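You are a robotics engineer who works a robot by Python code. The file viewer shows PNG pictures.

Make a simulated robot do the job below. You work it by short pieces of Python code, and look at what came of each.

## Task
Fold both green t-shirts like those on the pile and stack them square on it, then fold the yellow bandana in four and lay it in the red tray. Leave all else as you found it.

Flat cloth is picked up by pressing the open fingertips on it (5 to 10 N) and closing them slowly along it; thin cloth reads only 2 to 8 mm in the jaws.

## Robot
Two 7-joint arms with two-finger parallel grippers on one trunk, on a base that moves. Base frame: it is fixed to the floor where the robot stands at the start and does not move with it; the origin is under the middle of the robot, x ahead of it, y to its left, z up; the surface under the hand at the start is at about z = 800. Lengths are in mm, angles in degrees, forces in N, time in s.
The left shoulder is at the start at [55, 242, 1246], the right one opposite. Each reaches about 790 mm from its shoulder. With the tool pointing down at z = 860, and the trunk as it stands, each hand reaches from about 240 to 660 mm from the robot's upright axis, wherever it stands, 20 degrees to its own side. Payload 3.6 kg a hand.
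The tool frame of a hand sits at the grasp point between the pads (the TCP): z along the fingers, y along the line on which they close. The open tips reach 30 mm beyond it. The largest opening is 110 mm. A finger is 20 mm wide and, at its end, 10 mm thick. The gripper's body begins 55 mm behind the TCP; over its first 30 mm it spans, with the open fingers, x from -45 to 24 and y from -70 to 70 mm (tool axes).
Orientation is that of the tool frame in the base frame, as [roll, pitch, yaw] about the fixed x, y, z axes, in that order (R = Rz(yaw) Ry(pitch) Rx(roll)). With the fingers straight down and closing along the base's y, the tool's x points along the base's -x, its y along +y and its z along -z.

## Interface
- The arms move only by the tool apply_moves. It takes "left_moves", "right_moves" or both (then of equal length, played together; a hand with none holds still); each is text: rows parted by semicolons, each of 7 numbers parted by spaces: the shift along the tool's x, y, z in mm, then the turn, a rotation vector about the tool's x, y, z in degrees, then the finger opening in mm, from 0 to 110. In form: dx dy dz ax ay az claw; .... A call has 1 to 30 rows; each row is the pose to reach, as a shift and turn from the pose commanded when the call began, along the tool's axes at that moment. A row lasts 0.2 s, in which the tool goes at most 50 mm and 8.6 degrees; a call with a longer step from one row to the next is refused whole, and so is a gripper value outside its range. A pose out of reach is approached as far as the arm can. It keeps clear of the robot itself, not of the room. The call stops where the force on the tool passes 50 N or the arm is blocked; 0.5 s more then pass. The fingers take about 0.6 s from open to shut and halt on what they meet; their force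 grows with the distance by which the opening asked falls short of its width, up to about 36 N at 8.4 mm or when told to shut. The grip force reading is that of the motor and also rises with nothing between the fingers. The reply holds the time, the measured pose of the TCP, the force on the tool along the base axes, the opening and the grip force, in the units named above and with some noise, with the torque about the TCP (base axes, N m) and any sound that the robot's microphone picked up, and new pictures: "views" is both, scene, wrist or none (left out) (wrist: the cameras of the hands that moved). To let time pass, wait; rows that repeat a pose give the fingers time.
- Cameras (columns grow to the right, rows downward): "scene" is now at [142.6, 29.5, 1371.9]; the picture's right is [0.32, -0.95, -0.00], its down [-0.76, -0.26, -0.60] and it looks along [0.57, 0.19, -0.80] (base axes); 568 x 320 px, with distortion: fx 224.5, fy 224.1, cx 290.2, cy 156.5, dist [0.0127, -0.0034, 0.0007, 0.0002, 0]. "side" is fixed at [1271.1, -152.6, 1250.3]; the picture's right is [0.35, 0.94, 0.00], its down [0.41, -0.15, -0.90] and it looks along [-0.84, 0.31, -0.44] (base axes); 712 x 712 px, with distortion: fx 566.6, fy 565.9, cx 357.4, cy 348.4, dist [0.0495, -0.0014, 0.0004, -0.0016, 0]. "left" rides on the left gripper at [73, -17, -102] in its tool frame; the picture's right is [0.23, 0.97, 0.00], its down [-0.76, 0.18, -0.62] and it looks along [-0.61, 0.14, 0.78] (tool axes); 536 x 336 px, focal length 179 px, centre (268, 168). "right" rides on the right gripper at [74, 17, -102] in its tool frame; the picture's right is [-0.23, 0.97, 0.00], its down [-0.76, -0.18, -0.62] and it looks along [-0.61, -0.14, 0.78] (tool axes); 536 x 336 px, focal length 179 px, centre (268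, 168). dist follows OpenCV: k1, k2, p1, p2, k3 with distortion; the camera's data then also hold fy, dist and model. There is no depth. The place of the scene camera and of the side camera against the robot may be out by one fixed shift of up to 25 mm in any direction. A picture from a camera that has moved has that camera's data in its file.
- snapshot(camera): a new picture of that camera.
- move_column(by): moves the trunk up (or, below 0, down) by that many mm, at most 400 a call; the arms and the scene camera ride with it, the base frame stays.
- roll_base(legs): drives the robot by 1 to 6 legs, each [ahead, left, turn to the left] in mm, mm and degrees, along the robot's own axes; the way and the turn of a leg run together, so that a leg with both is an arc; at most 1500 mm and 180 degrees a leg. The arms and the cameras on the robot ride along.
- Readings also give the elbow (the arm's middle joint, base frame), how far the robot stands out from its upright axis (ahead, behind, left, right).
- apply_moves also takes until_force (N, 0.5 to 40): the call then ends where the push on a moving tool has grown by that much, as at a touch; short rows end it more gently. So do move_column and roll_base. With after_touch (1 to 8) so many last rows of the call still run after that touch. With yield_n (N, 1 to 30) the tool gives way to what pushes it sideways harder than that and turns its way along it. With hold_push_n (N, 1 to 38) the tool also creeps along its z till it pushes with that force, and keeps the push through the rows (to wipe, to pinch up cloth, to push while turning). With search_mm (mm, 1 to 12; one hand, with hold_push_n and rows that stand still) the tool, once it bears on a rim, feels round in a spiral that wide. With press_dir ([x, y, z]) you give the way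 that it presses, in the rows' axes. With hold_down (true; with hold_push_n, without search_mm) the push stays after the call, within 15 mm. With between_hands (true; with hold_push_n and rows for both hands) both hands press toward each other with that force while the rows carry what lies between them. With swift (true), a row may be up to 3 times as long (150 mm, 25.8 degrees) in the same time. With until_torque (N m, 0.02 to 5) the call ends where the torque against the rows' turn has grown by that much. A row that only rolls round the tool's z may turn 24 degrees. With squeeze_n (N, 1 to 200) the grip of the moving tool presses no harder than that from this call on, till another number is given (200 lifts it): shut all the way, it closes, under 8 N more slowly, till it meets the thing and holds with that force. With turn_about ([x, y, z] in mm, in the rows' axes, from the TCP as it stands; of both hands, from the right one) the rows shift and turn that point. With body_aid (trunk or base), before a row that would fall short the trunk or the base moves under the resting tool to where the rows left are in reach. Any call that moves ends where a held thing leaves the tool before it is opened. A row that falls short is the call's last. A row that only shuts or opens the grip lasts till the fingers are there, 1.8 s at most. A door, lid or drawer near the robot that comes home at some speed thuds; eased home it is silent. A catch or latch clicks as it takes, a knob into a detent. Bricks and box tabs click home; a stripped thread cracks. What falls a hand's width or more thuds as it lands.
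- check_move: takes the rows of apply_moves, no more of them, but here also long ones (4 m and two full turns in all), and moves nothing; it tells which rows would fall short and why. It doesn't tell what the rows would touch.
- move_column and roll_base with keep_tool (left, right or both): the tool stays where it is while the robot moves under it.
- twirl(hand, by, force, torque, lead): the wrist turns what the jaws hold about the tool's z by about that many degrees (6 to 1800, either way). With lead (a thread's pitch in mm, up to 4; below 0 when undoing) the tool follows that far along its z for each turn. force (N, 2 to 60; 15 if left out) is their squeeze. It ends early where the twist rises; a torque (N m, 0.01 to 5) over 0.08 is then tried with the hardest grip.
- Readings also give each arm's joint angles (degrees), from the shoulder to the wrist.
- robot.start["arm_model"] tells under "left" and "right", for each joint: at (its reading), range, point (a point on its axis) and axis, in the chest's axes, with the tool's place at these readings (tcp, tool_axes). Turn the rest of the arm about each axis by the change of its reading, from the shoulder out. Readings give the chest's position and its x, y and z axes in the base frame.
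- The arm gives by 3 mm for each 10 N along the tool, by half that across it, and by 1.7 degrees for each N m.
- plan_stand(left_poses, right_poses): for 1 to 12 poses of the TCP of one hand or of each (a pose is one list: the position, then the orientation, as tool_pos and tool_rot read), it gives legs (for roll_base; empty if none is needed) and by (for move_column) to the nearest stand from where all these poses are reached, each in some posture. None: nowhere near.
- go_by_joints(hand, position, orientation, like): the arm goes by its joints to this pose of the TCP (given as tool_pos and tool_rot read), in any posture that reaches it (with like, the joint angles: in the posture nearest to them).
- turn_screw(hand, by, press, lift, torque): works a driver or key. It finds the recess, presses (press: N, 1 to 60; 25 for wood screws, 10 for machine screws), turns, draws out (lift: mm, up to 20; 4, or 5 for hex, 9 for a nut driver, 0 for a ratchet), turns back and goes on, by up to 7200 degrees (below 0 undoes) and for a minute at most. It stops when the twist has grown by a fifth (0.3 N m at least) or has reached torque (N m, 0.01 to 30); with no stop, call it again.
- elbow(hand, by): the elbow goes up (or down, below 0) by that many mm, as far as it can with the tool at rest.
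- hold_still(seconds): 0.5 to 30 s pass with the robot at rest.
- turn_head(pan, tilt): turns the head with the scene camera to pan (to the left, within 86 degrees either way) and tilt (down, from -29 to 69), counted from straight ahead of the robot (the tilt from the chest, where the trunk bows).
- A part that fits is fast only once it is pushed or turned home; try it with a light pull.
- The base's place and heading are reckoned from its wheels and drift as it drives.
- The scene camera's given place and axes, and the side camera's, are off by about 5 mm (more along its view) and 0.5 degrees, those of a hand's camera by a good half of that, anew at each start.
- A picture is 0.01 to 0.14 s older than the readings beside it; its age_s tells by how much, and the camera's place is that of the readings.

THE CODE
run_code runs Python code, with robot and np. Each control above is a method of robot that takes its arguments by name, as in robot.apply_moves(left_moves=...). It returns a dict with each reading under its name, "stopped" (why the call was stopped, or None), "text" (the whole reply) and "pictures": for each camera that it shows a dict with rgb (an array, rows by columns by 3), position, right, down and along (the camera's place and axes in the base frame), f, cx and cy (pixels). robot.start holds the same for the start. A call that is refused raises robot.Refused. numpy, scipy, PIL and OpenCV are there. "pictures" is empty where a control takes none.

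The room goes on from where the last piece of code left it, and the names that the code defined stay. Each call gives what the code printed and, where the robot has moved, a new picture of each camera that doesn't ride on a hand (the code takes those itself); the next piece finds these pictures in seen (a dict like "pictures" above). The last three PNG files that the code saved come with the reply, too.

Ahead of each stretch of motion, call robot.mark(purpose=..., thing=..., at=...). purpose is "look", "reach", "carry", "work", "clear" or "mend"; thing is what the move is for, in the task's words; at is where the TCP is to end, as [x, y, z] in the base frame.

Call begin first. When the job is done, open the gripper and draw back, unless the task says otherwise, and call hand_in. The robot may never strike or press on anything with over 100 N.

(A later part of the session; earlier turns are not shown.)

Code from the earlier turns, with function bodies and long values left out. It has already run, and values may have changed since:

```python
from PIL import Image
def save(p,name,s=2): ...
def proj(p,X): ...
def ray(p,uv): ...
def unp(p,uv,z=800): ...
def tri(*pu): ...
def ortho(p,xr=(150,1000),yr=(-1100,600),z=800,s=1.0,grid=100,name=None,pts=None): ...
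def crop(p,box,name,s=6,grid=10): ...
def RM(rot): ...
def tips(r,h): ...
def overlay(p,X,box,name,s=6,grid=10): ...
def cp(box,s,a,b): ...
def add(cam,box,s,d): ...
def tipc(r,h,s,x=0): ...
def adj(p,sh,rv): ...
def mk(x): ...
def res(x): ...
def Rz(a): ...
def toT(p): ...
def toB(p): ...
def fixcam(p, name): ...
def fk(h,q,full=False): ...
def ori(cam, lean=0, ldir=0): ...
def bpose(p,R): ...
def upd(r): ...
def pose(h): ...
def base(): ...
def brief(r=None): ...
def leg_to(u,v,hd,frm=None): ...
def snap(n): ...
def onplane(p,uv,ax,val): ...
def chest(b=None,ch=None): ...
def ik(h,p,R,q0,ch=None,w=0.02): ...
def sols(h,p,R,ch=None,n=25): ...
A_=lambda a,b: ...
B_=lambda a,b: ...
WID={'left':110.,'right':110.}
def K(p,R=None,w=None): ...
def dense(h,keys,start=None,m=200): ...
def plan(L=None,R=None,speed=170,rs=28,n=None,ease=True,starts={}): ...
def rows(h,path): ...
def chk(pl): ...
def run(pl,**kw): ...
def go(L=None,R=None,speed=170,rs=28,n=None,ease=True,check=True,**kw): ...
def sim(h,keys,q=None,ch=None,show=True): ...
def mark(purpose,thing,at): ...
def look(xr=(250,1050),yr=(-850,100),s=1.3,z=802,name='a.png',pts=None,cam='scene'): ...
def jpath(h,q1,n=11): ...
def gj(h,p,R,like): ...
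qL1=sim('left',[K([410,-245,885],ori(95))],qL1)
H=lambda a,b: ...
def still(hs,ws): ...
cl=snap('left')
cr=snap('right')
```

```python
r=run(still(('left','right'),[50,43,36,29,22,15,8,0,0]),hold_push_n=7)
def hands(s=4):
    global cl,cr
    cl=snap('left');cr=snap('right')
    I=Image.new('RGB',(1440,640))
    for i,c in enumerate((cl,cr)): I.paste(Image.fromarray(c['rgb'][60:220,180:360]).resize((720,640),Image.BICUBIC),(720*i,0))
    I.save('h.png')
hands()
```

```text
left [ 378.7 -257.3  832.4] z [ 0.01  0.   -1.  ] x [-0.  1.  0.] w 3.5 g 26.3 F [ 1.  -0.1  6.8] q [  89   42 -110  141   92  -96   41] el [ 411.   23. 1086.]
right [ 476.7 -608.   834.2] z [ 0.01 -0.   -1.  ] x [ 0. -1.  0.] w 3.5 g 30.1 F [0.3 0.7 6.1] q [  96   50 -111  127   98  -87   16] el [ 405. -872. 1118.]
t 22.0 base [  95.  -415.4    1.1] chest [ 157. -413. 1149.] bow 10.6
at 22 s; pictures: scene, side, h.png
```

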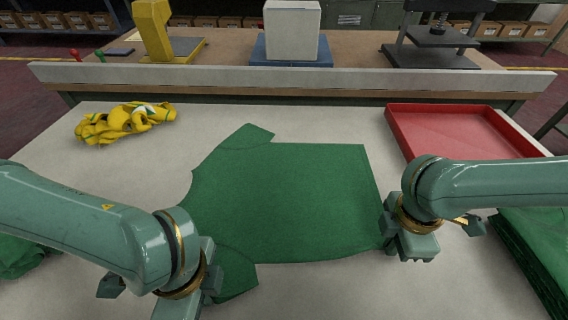

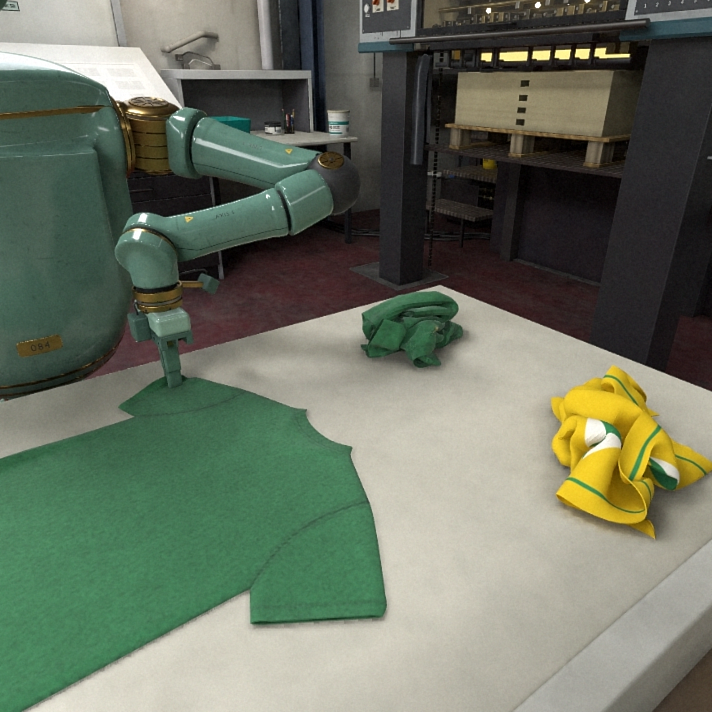

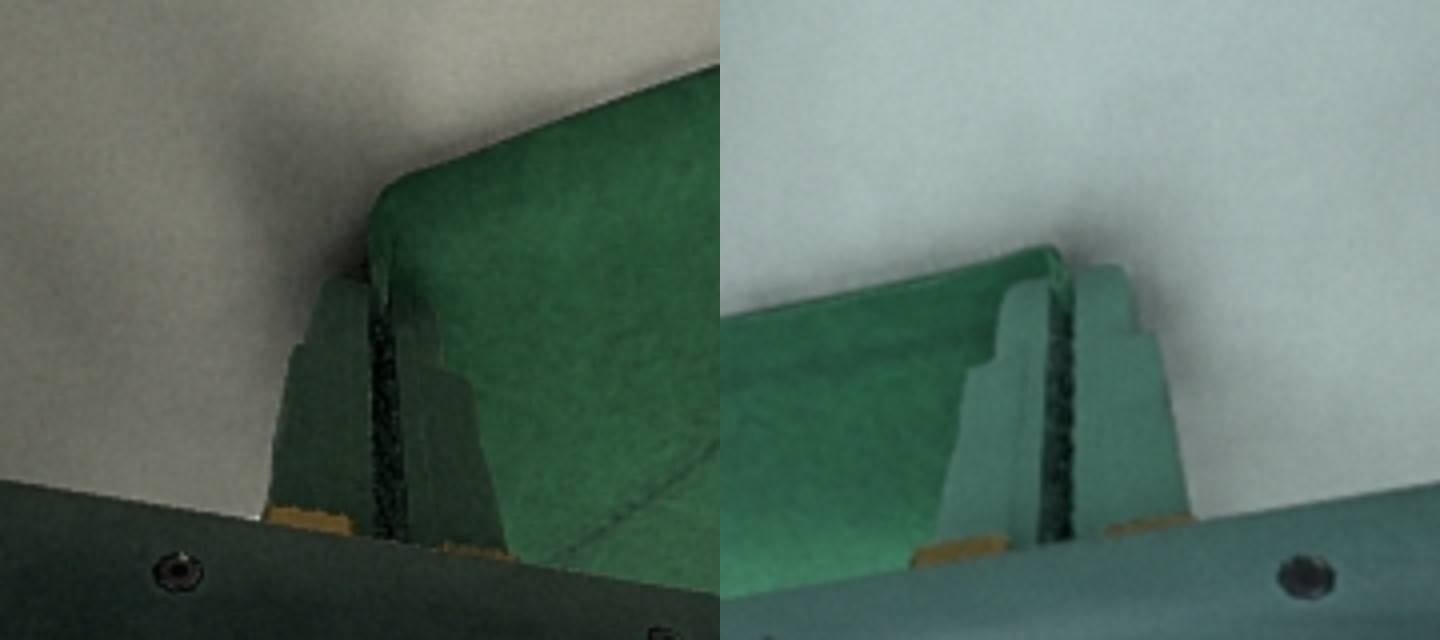

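```python
mark('work','flat green t-shirt: draw it nearer',[249,-257,848])
go(L=[K([379,-257,846],ori(90),0)],R=[K([476,-608,848],ori(-90),0)],speed=60)
r=upd(robot.roll_base(legs=[leg_to(-35,-415.4,1.1)]));brief(r)
c=look(xr=(200,950),yr=(-750,0),s=1.4)
hands()
```

```text
2 rows: every row is in reach
left [ 379.3 -256.8  844.1] z [-0.01  0.   -1.  ] x [0. 1. 0.] w 3.5 g 26.5 F [ 0.1 -0.  -0.3] q [  91   42 -109  142   95  -96   41] el [ 412.   24. 1096.]
right [ 475.5 -607.8  844.7] z [-0.    0.01 -1.  ] x [ 0.   -1.   -0.01] w 3.5 g 30.7 F [ 0.1  0.2 -0.2] q [  98   51 -110  128  100  -87   16] el [ 402. -875. 1124.]
t 23.2 base [  95.  -415.4    1.1] chest [ 158. -413. 1149.] bow 10.6
left [ 252.2 -258.8  843.8] z [-0.01  0.   -1.  ] x [0.01 1.   0.  ] w 3.5 g 26.1 F [ 0.2 -0.1  0.1] q [  91   42 -109  142   94  -96   41] el [ 286.   22. 1095.]
right [ 346.7 -610.4  844.7] z [-0.    0.01 -1.  ] x [-0.01 -1.   -0.01] w 3.5 g 30.7 F [ 0.  -0.2  0.1] q [  98   51 -110  128  100  -87   16] el [ 273. -877. 1124.]
t 24.9 base [ -36.9 -415.5    1. ] chest [  30. -414. 1149.] bow 10.6
at 25 s; pictures: scene, side, a.png, h.png
```

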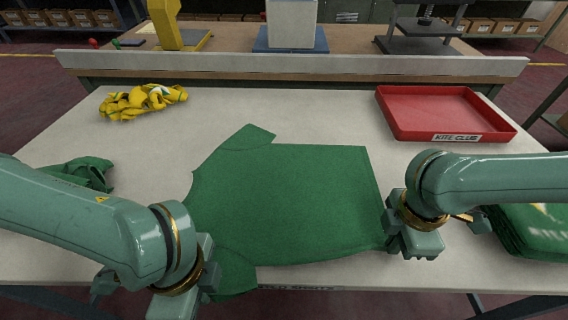

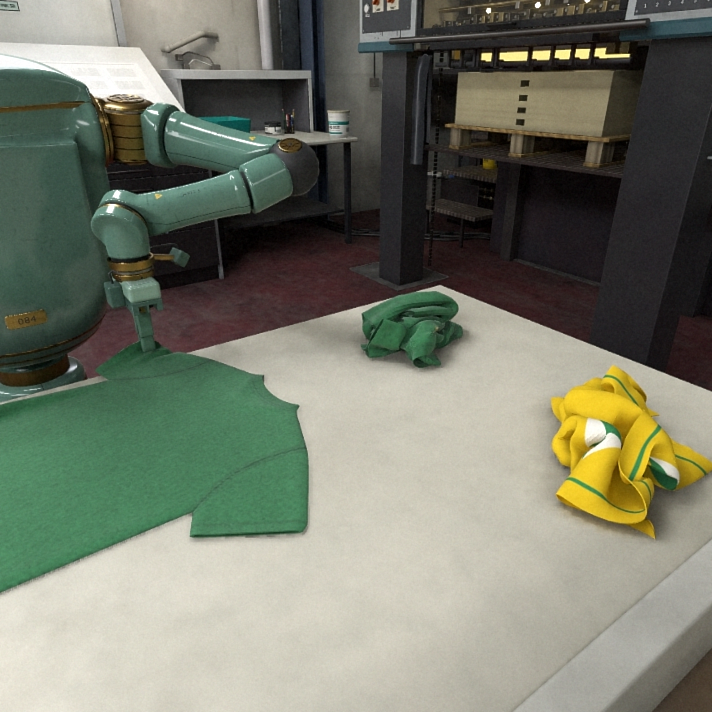

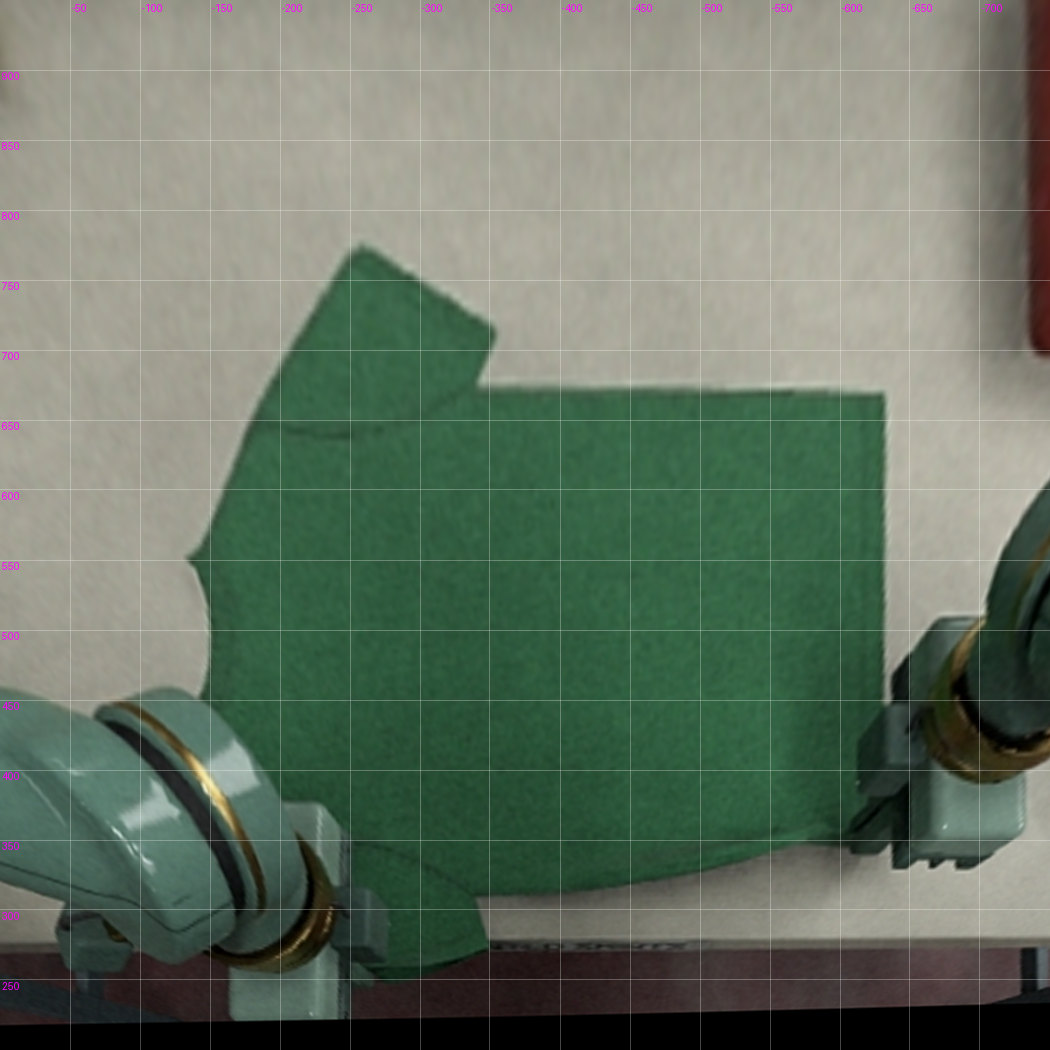

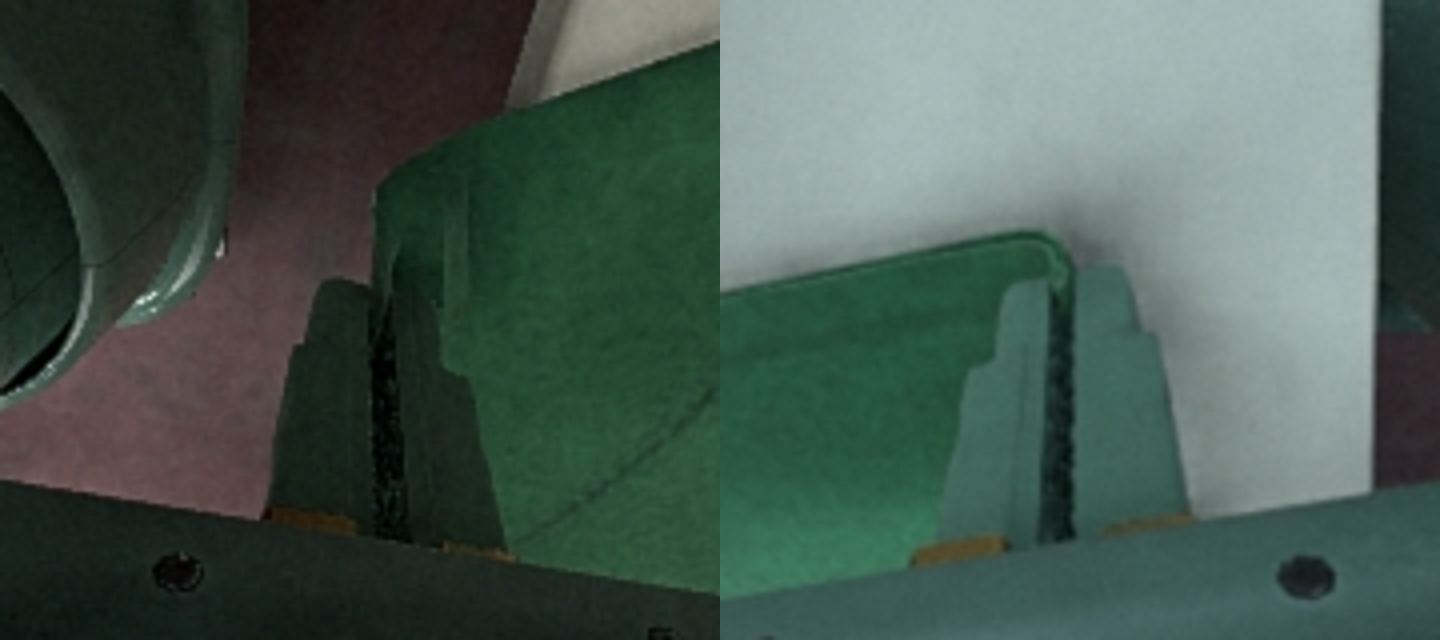

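```python
def KT(tip,R,w=None): return K(np.array(tip,float)-30*R[:,2],R,w)
crop(c,(240,275,360,300),'b.png',10,0)
Lk=[KT([u,-259,z],ori(90,l,180),0) for u,z,l in((290,875,0),(350,920,5),(400,930,9),(460,903,12),(515,850,14),(541,818,14))]
Rk=[KT([u,-611,z],ori(-90,l,180),0) for u,z,l in((358,828,3),(378,840,9),(398,843,15),(418,837,21),(436,825,26),(444,816,28))]
mark('work','flat green t-shirt: fold the near side in',Lk[-1][0])
go(L=Lk,R=Rk,speed=130)
c=look(xr=(250,850),yr=(-750,0),s=1.6)
hands()
```

```text
17 rows: every row is in reach
left [ 548.1 -258.7  847.5] z [-0.24 -0.   -0.97] x [ 0.  1. -0.] w 3.5 g 25.2 F [-0.4  0.  -0.1] q [  91   15  -96   52  131 -108  -20] el [ 348. -115. 1093.]
right [ 457.5 -611.2  842.6] z [-0.46  0.   -0.89] x [-0. -1. -0.] w 3.5 g 30.3 F [-0.1 -0.4 -0.5] q [  96   30 -108   75  146 -108  -13] el [ 336. -784. 1113.]
t 29.5 base [ -37.  -415.5    1. ] chest [  30. -414. 1149.] bow 10.6
at 30 s; pictures: scene, side, b.png, a.png, h.png
```

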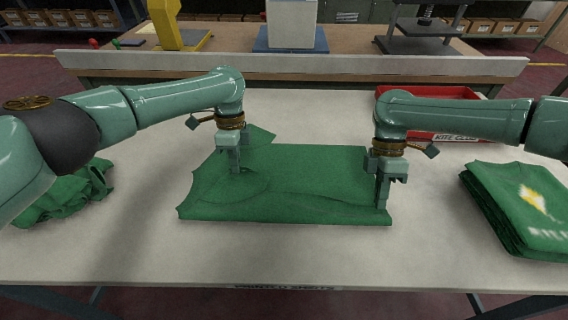

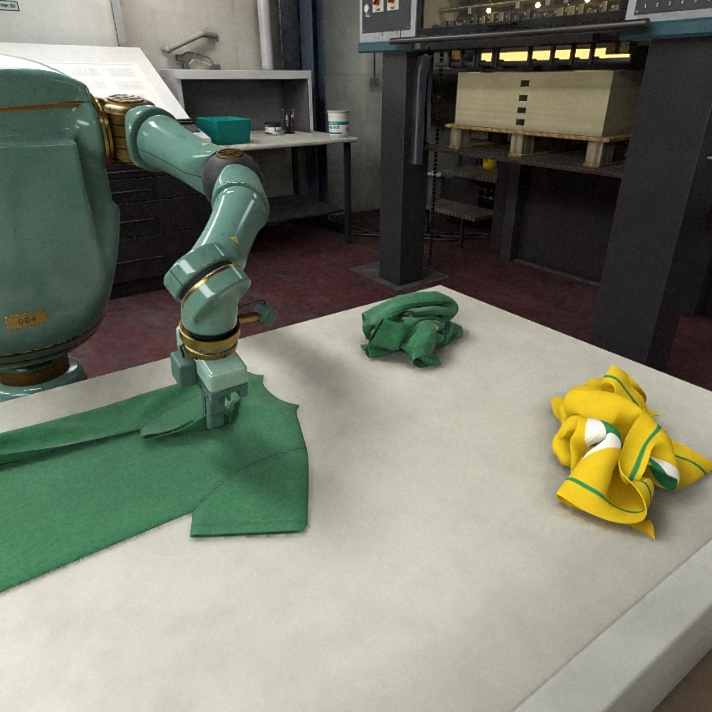

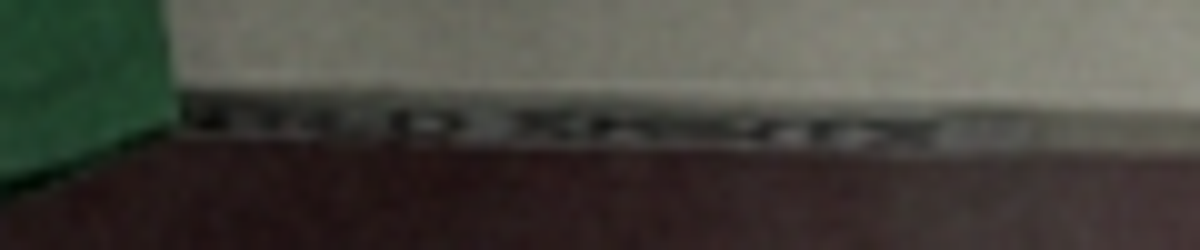

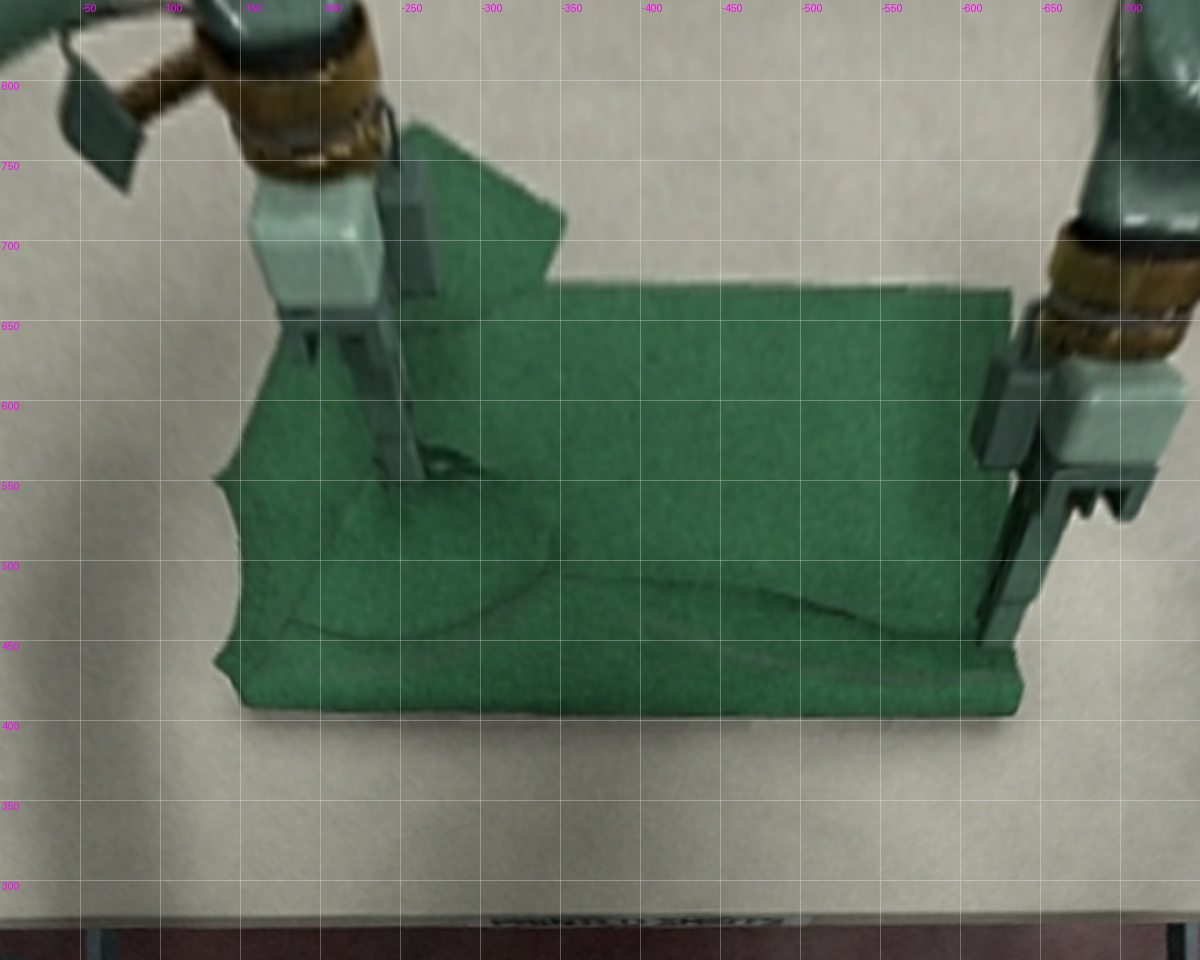

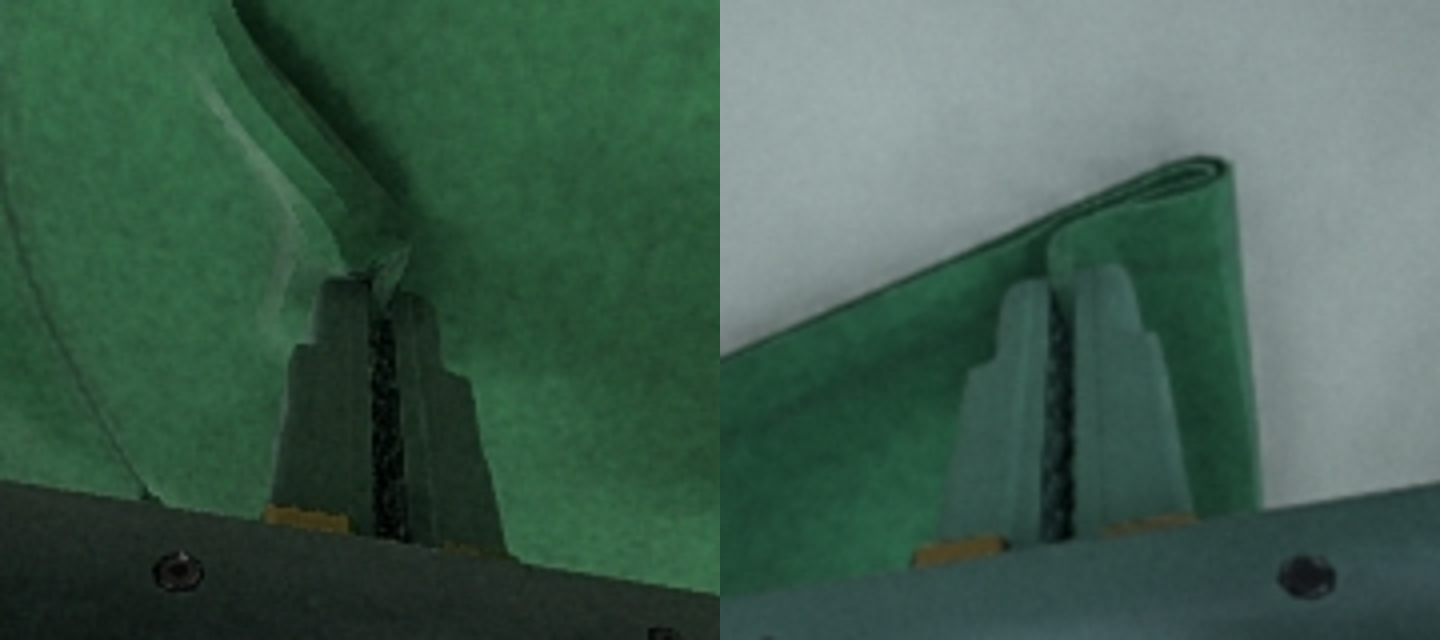

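```python
mark('clear','flat green t-shirt',[600,-262,900])
run(still(('left','right'),[14,26]))
go(L=[KT([575,-259,818],ori(90,5,180),34),KT([600,-262,835],ori(90),44),K([612,-264,895],ori(90),50)],
   R=[KT([476,-611,817],ori(-90,15,180),34),KT([503,-613,835],ori(-90,5,180),44),K([520,-616,895],ori(-90),50)],speed=130)
c=look(xr=(250,850),yr=(-750,0),s=1.6)
hands()
```

```text
left [ 548.  -259.   848.3] z [-0.24 -0.   -0.97] x [ 0.  1. -0.] w 26.5 g 0.0 F [-0.4  0.1 -0.1] q [  91   15  -96   52  131 -109  -20] el [ 348. -115. 1093.]
right [ 458.  -611.2  842.5] z [-0.47  0.   -0.88] x [ 0. -1. -0.] w 25.4 g 0.1 F [-0.1 -0.4  0. ] q [  96   30 -108   74  146 -109  -13] el [ 337. -783. 1112.]
t 39.7 base [ -37.  -415.5    1. ] chest [  30. -414. 1149.] bow 10.6
7 rows: every row is in reach
left [ 611.8 -264.8  894.7] z [-0.  0. -1.] x [0. 1. 0.] w 48.3 g 0.1 F [-0.1 -0.2  0.2] q [  95   11  -92   44  120 -102  -26] el [ 354. -136. 1116.]
right [ 520.4 -615.7  895.2] z [ 0. -0. -1.] x [ 0. -1.  0.] w 51.3 g 0.1 F [-0.   0.3 -0.1] q [ 102   37 -104   88  119  -92  -11] el [ 321. -817. 1147.]
t 41.7 base [ -37.  -415.5    1. ] chest [  30. -414. 1150.] bow 10.6
at 42 s; pictures: scene, side, a.png, h.png
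```

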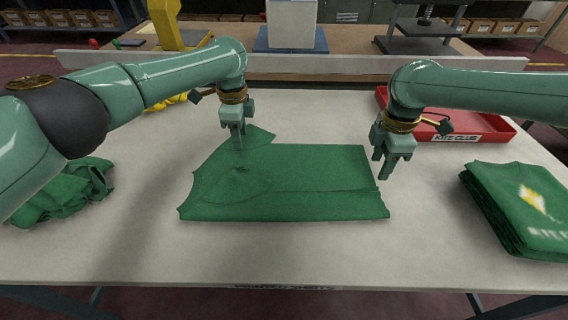

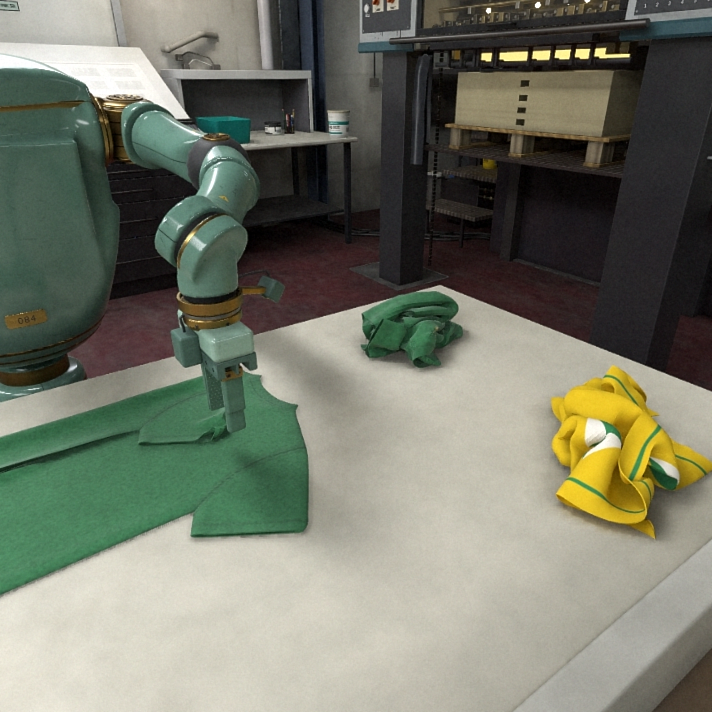

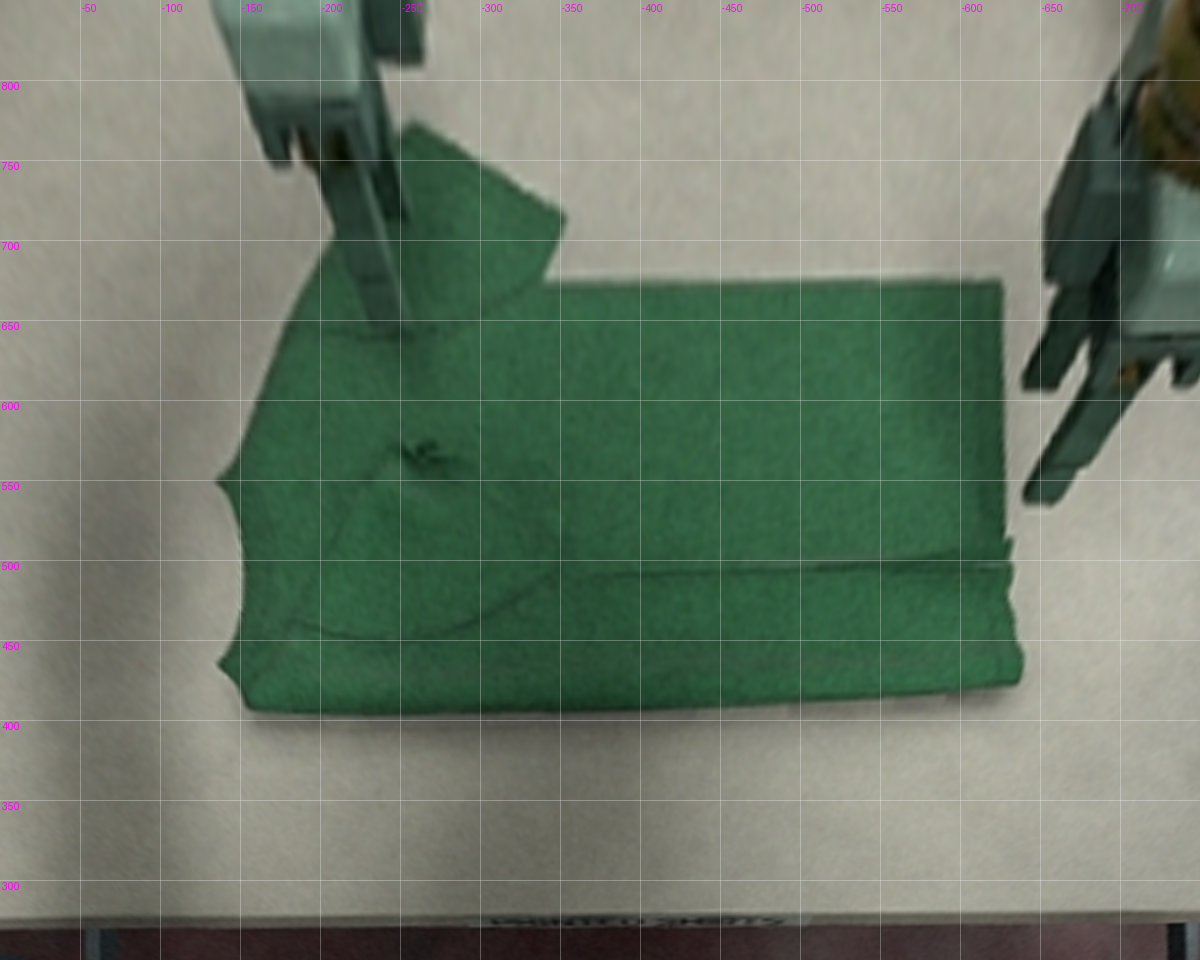

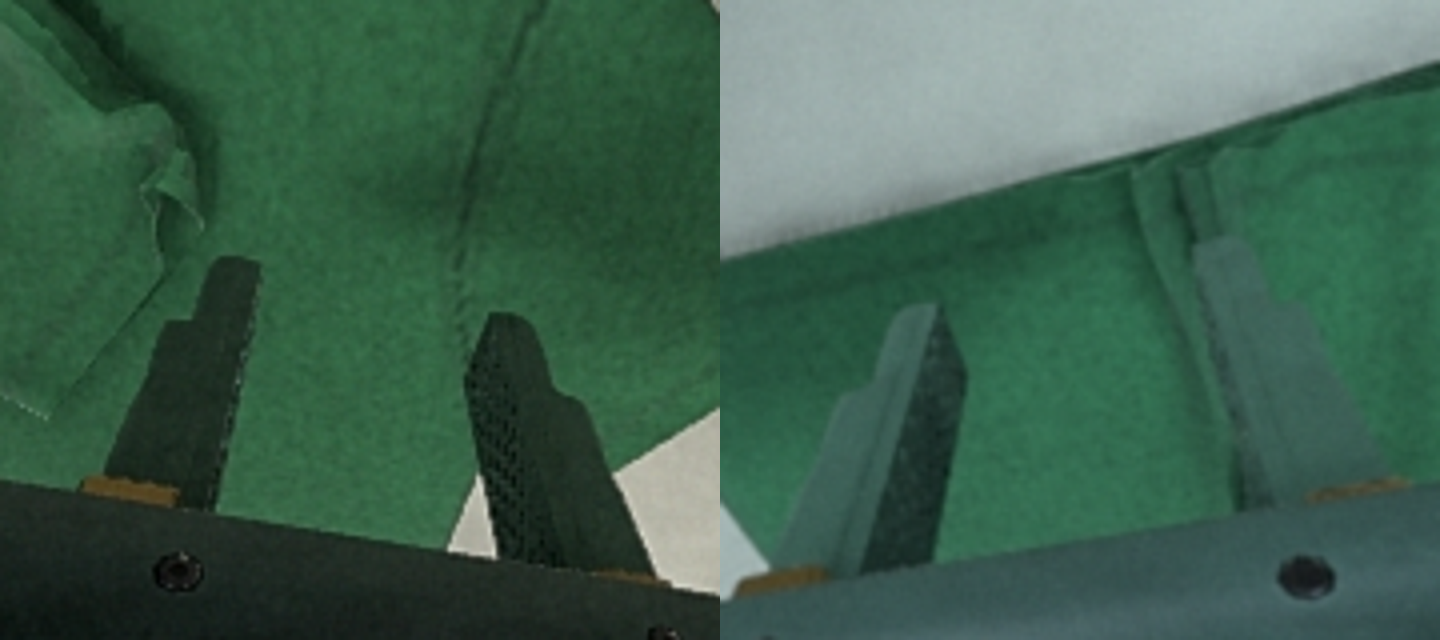

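```python
save(cr,'a.png',2.5);save(cl,'b.png',2.5)
cs=snap('side');crop(cs,(0,360,330,560),'c.png',4,0)
```

```text
at 42 s; pictures: a.png, b.png, c.png
```

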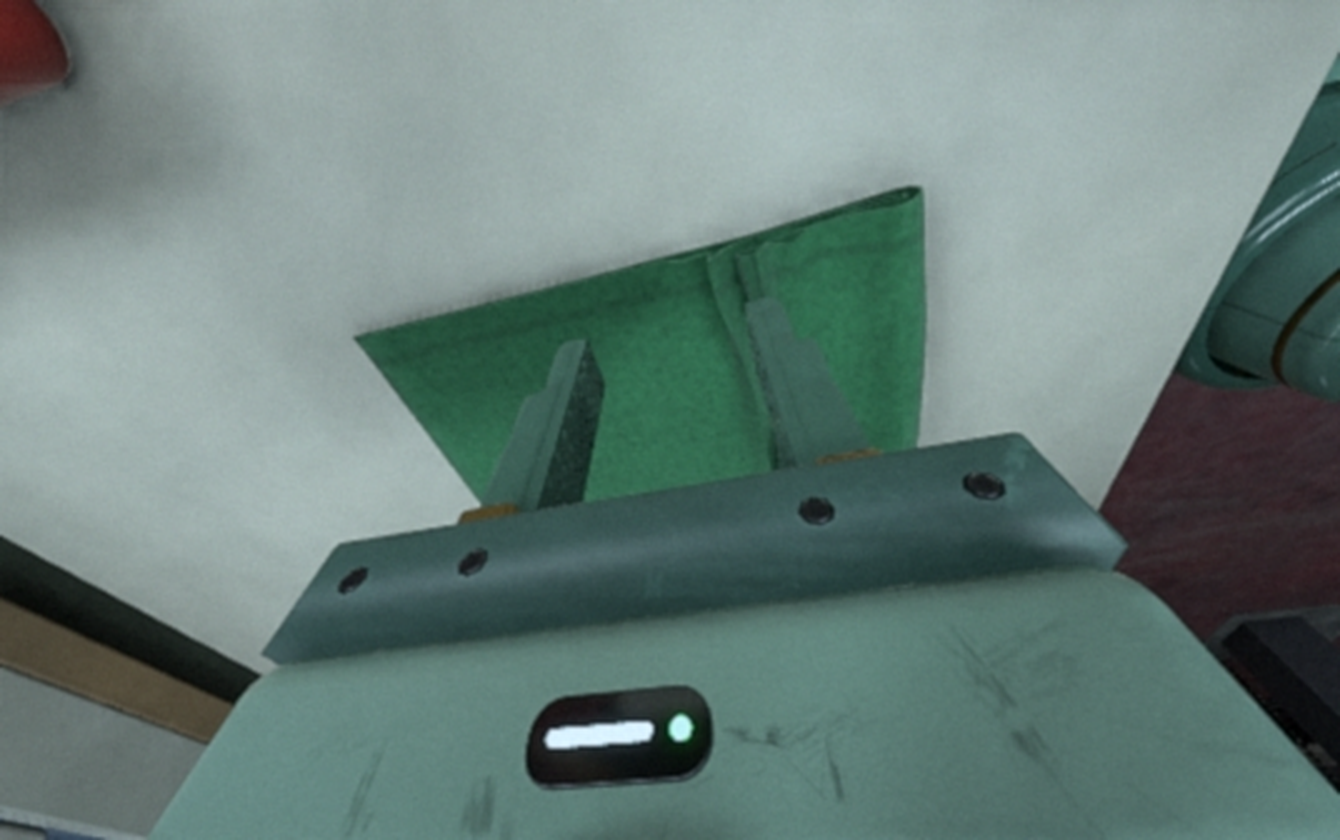

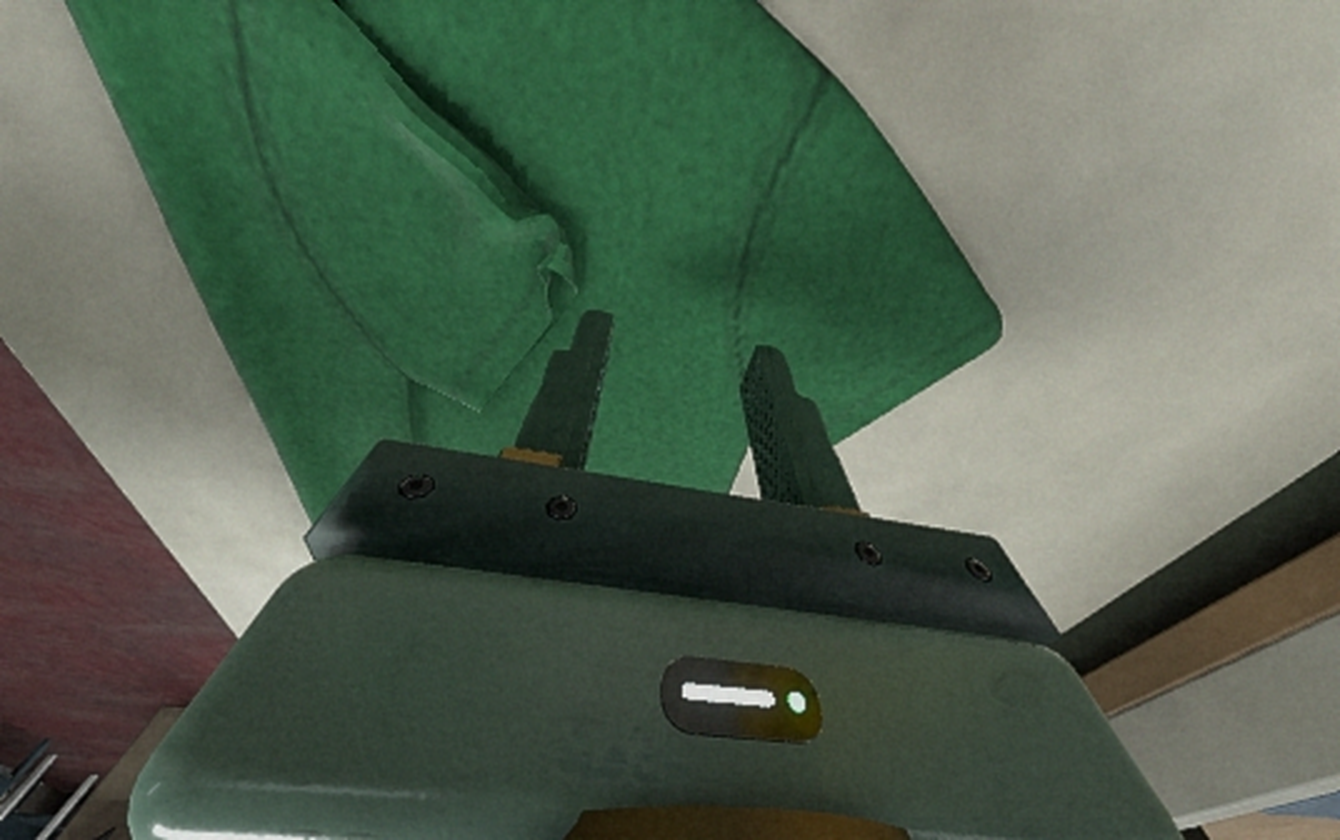

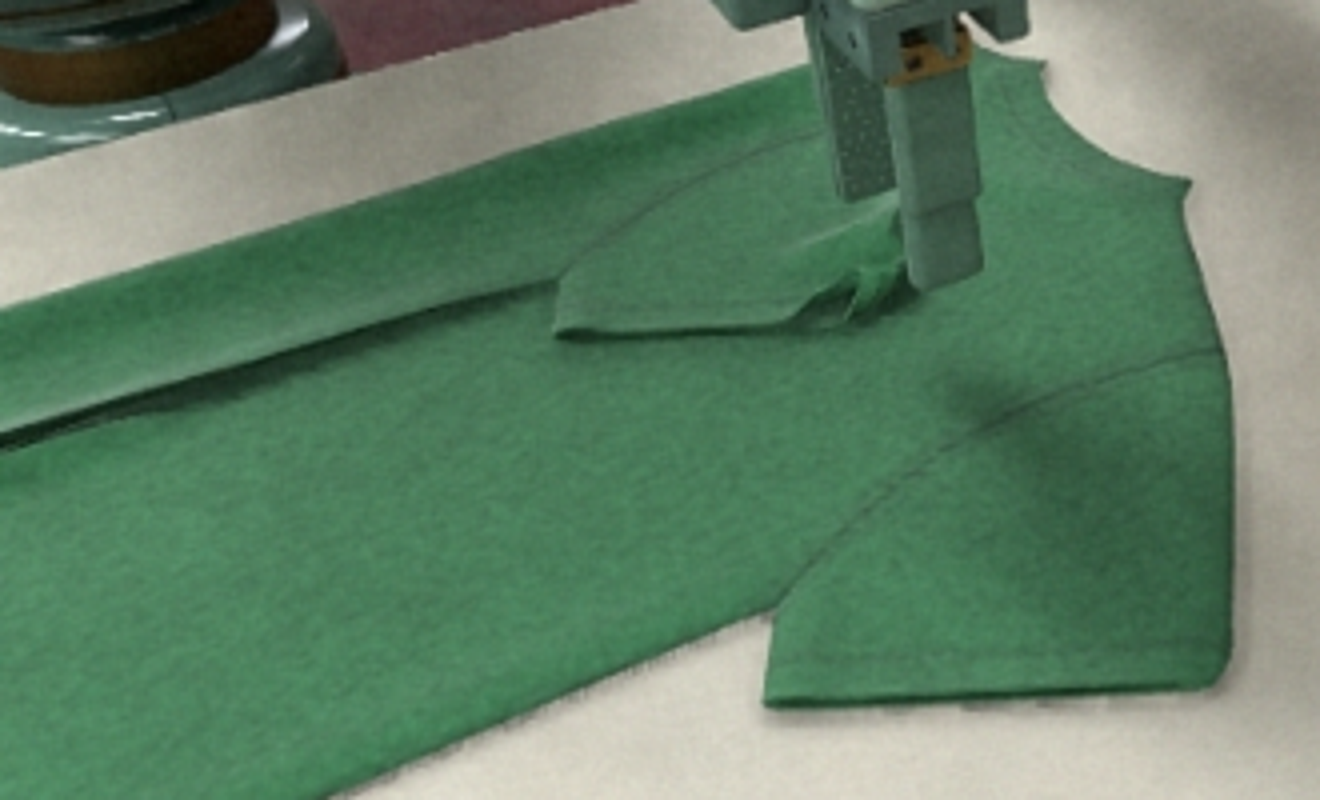

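```python
mark('reach','flat green t-shirt, far sleeve and hem corner',[760,-264,895])
r=upd(robot.roll_base(legs=[leg_to(110,-415.5,1.0)]));brief(r)
cl=snap('left');cr=snap('right')
def both(xr,yr,s=2.5,z=803,name='a.png',cams=None):
    ims=[ortho(c_,xr=x_,yr=y_,s=s,z=z,grid=25) for c_,x_,y_ in zip(cams or (cl,cr),xr,yr)]
    I=Image.new('RGB',(sum(i.width for i in ims),max(i.height for i in ims)));o=0
    for i in ims: I.paste(i,(o,0));o+=i.width
    I.save(name)
both(((620,850),(520,750)),((-390,-140),(-720,-470)),s=3)
```

```text
left [ 756.  -264.7  894.3] z [-0.  0. -1.] x [0. 1. 0.] w 48.3 g 0.0 F [ 0.4 -0.2 -0.3] q [  95   11  -92   44  120 -102  -26] el [ 499. -136. 1116.]
right [ 665.1 -616.1  895. ] z [-0.  0. -1.] x [-0. -1.  0.] w 51.3 g 0.1 F [ 0.2 -0.1 -0.2] q [ 102   37 -104   88  119  -92  -11] el [ 465. -818. 1147.]
t 44.6 base [ 106.7 -416.1    1. ] chest [ 174. -415. 1149.] bow 10.6
at 45 s; pictures: scene, side, a.png
```

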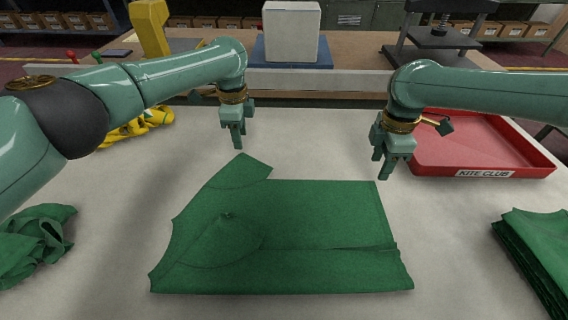

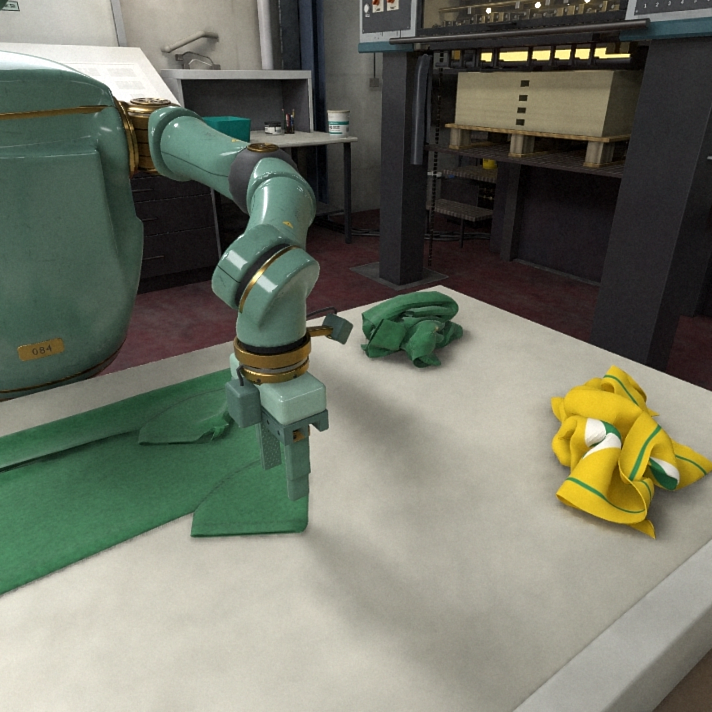

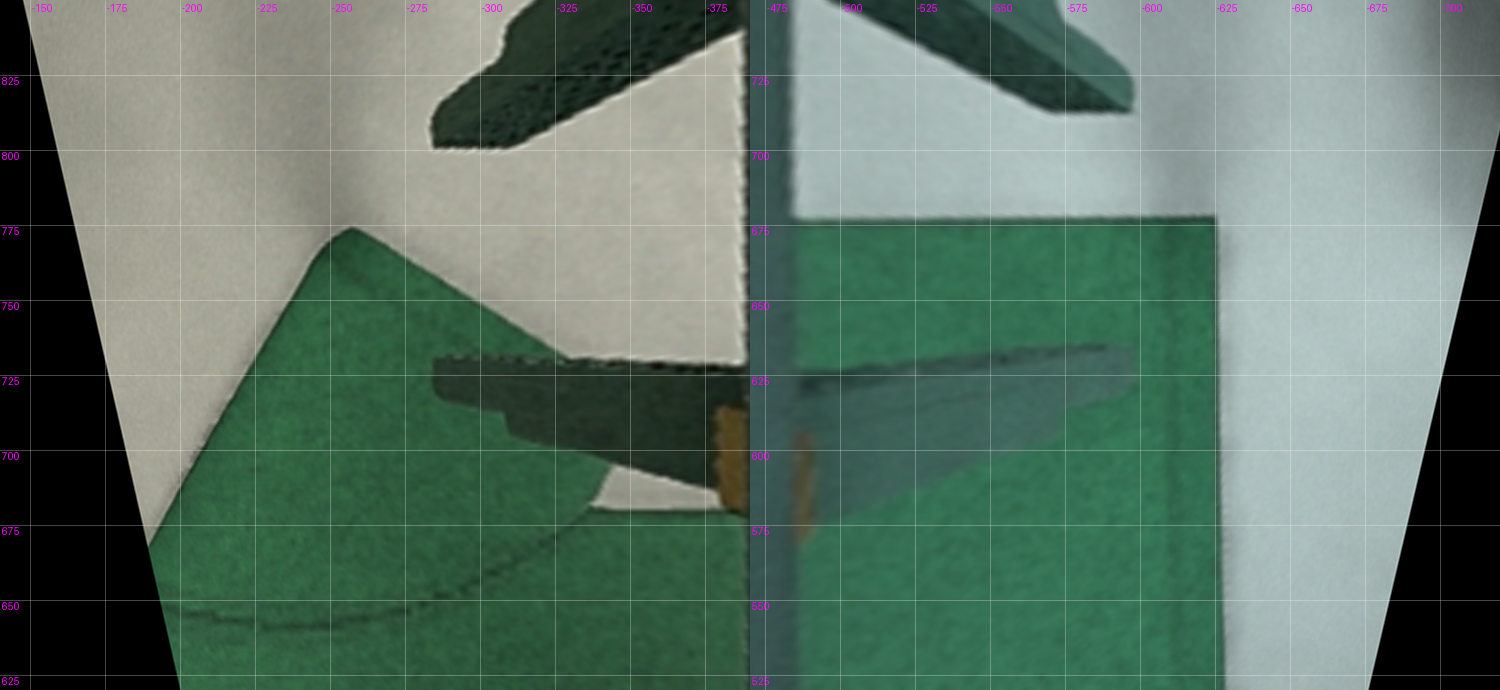

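```python
def pinch(dirs,w0,F=7,n=7,pre=4):
    # dirs: hand -> unit vector (table frame) from the TCP toward the finger that is to stay still (or zeros)
    pl={}
    for h,d in dirs.items():
        p,R=pose(h);d=np.array(d,float);w=w0[h] if isinstance(w0,dict) else w0
        ws=[w]*pre+list(np.linspace(w,0,n+1)[1:])+[0]
        pl[h]=[(p+d*min(w-x,w-4)/2,R,x) for x in ws]
    r=upd(robot.apply_moves(**{h+'_moves':rows(h,p) for h,p in pl.items()},hold_push_n=F))
    for h in dirs: WID[h]=0.
    brief(r);return r
go(L=[K([763,-262,837],ori(90),44)],R=[K([670,-610,838],ori(-90),44)],speed=90)
pinch({'left':[-1,0,0],'right':[-1,0,0]},44,pre=5)
c=look(xr=(300,850),yr=(-750,0),s=1.6)
hands()
```

```text
4 rows: every row is in reach
left [ 762.6 -262.5  837.2] z [-0.    0.01 -1.  ] x [0.   1.   0.01] w 45.4 g 0.0 F [0.1 0.2 0. ] q [ 89   6 -91  32 114 -95 -35] el [ 495. -165. 1084.]
right [ 669.3 -610.1  838.3] z [-0.  0. -1.] x [ 0. -1.  0.] w 44.3 g 0.0 F [-0.1  0.2 -0.4] q [  95   34 -103   83  113  -87  -14] el [ 471. -803. 1114.]
t 46.4 base [ 106.7 -416.1    1. ] chest [ 174. -415. 1149.] bow 10.6
left [ 743.5 -262.   833.3] z [ 0.   -0.01 -1.  ] x [ 0.    1.   -0.01] w 3.0 g 34.3 F [ 1.8 -0.4  6.7] q [ 89  12 -92  46 113 -94 -28] el [ 492. -129. 1081.]
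right [ 650.2 -609.6  834.4] z [ 0.01  0.   -1.  ] x [ 0. -1. -0.] w 3.8 g 35.9 F [1.3 0.5 6.7] q [  95   36 -104   88  111  -86  -11] el [ 465. -814. 1113.]
t 49.2 base [ 106.7 -416.1    1. ] chest [ 173. -415. 1150.] bow 10.5
at 49 s; pictures: scene, side, a.png, h.png
```

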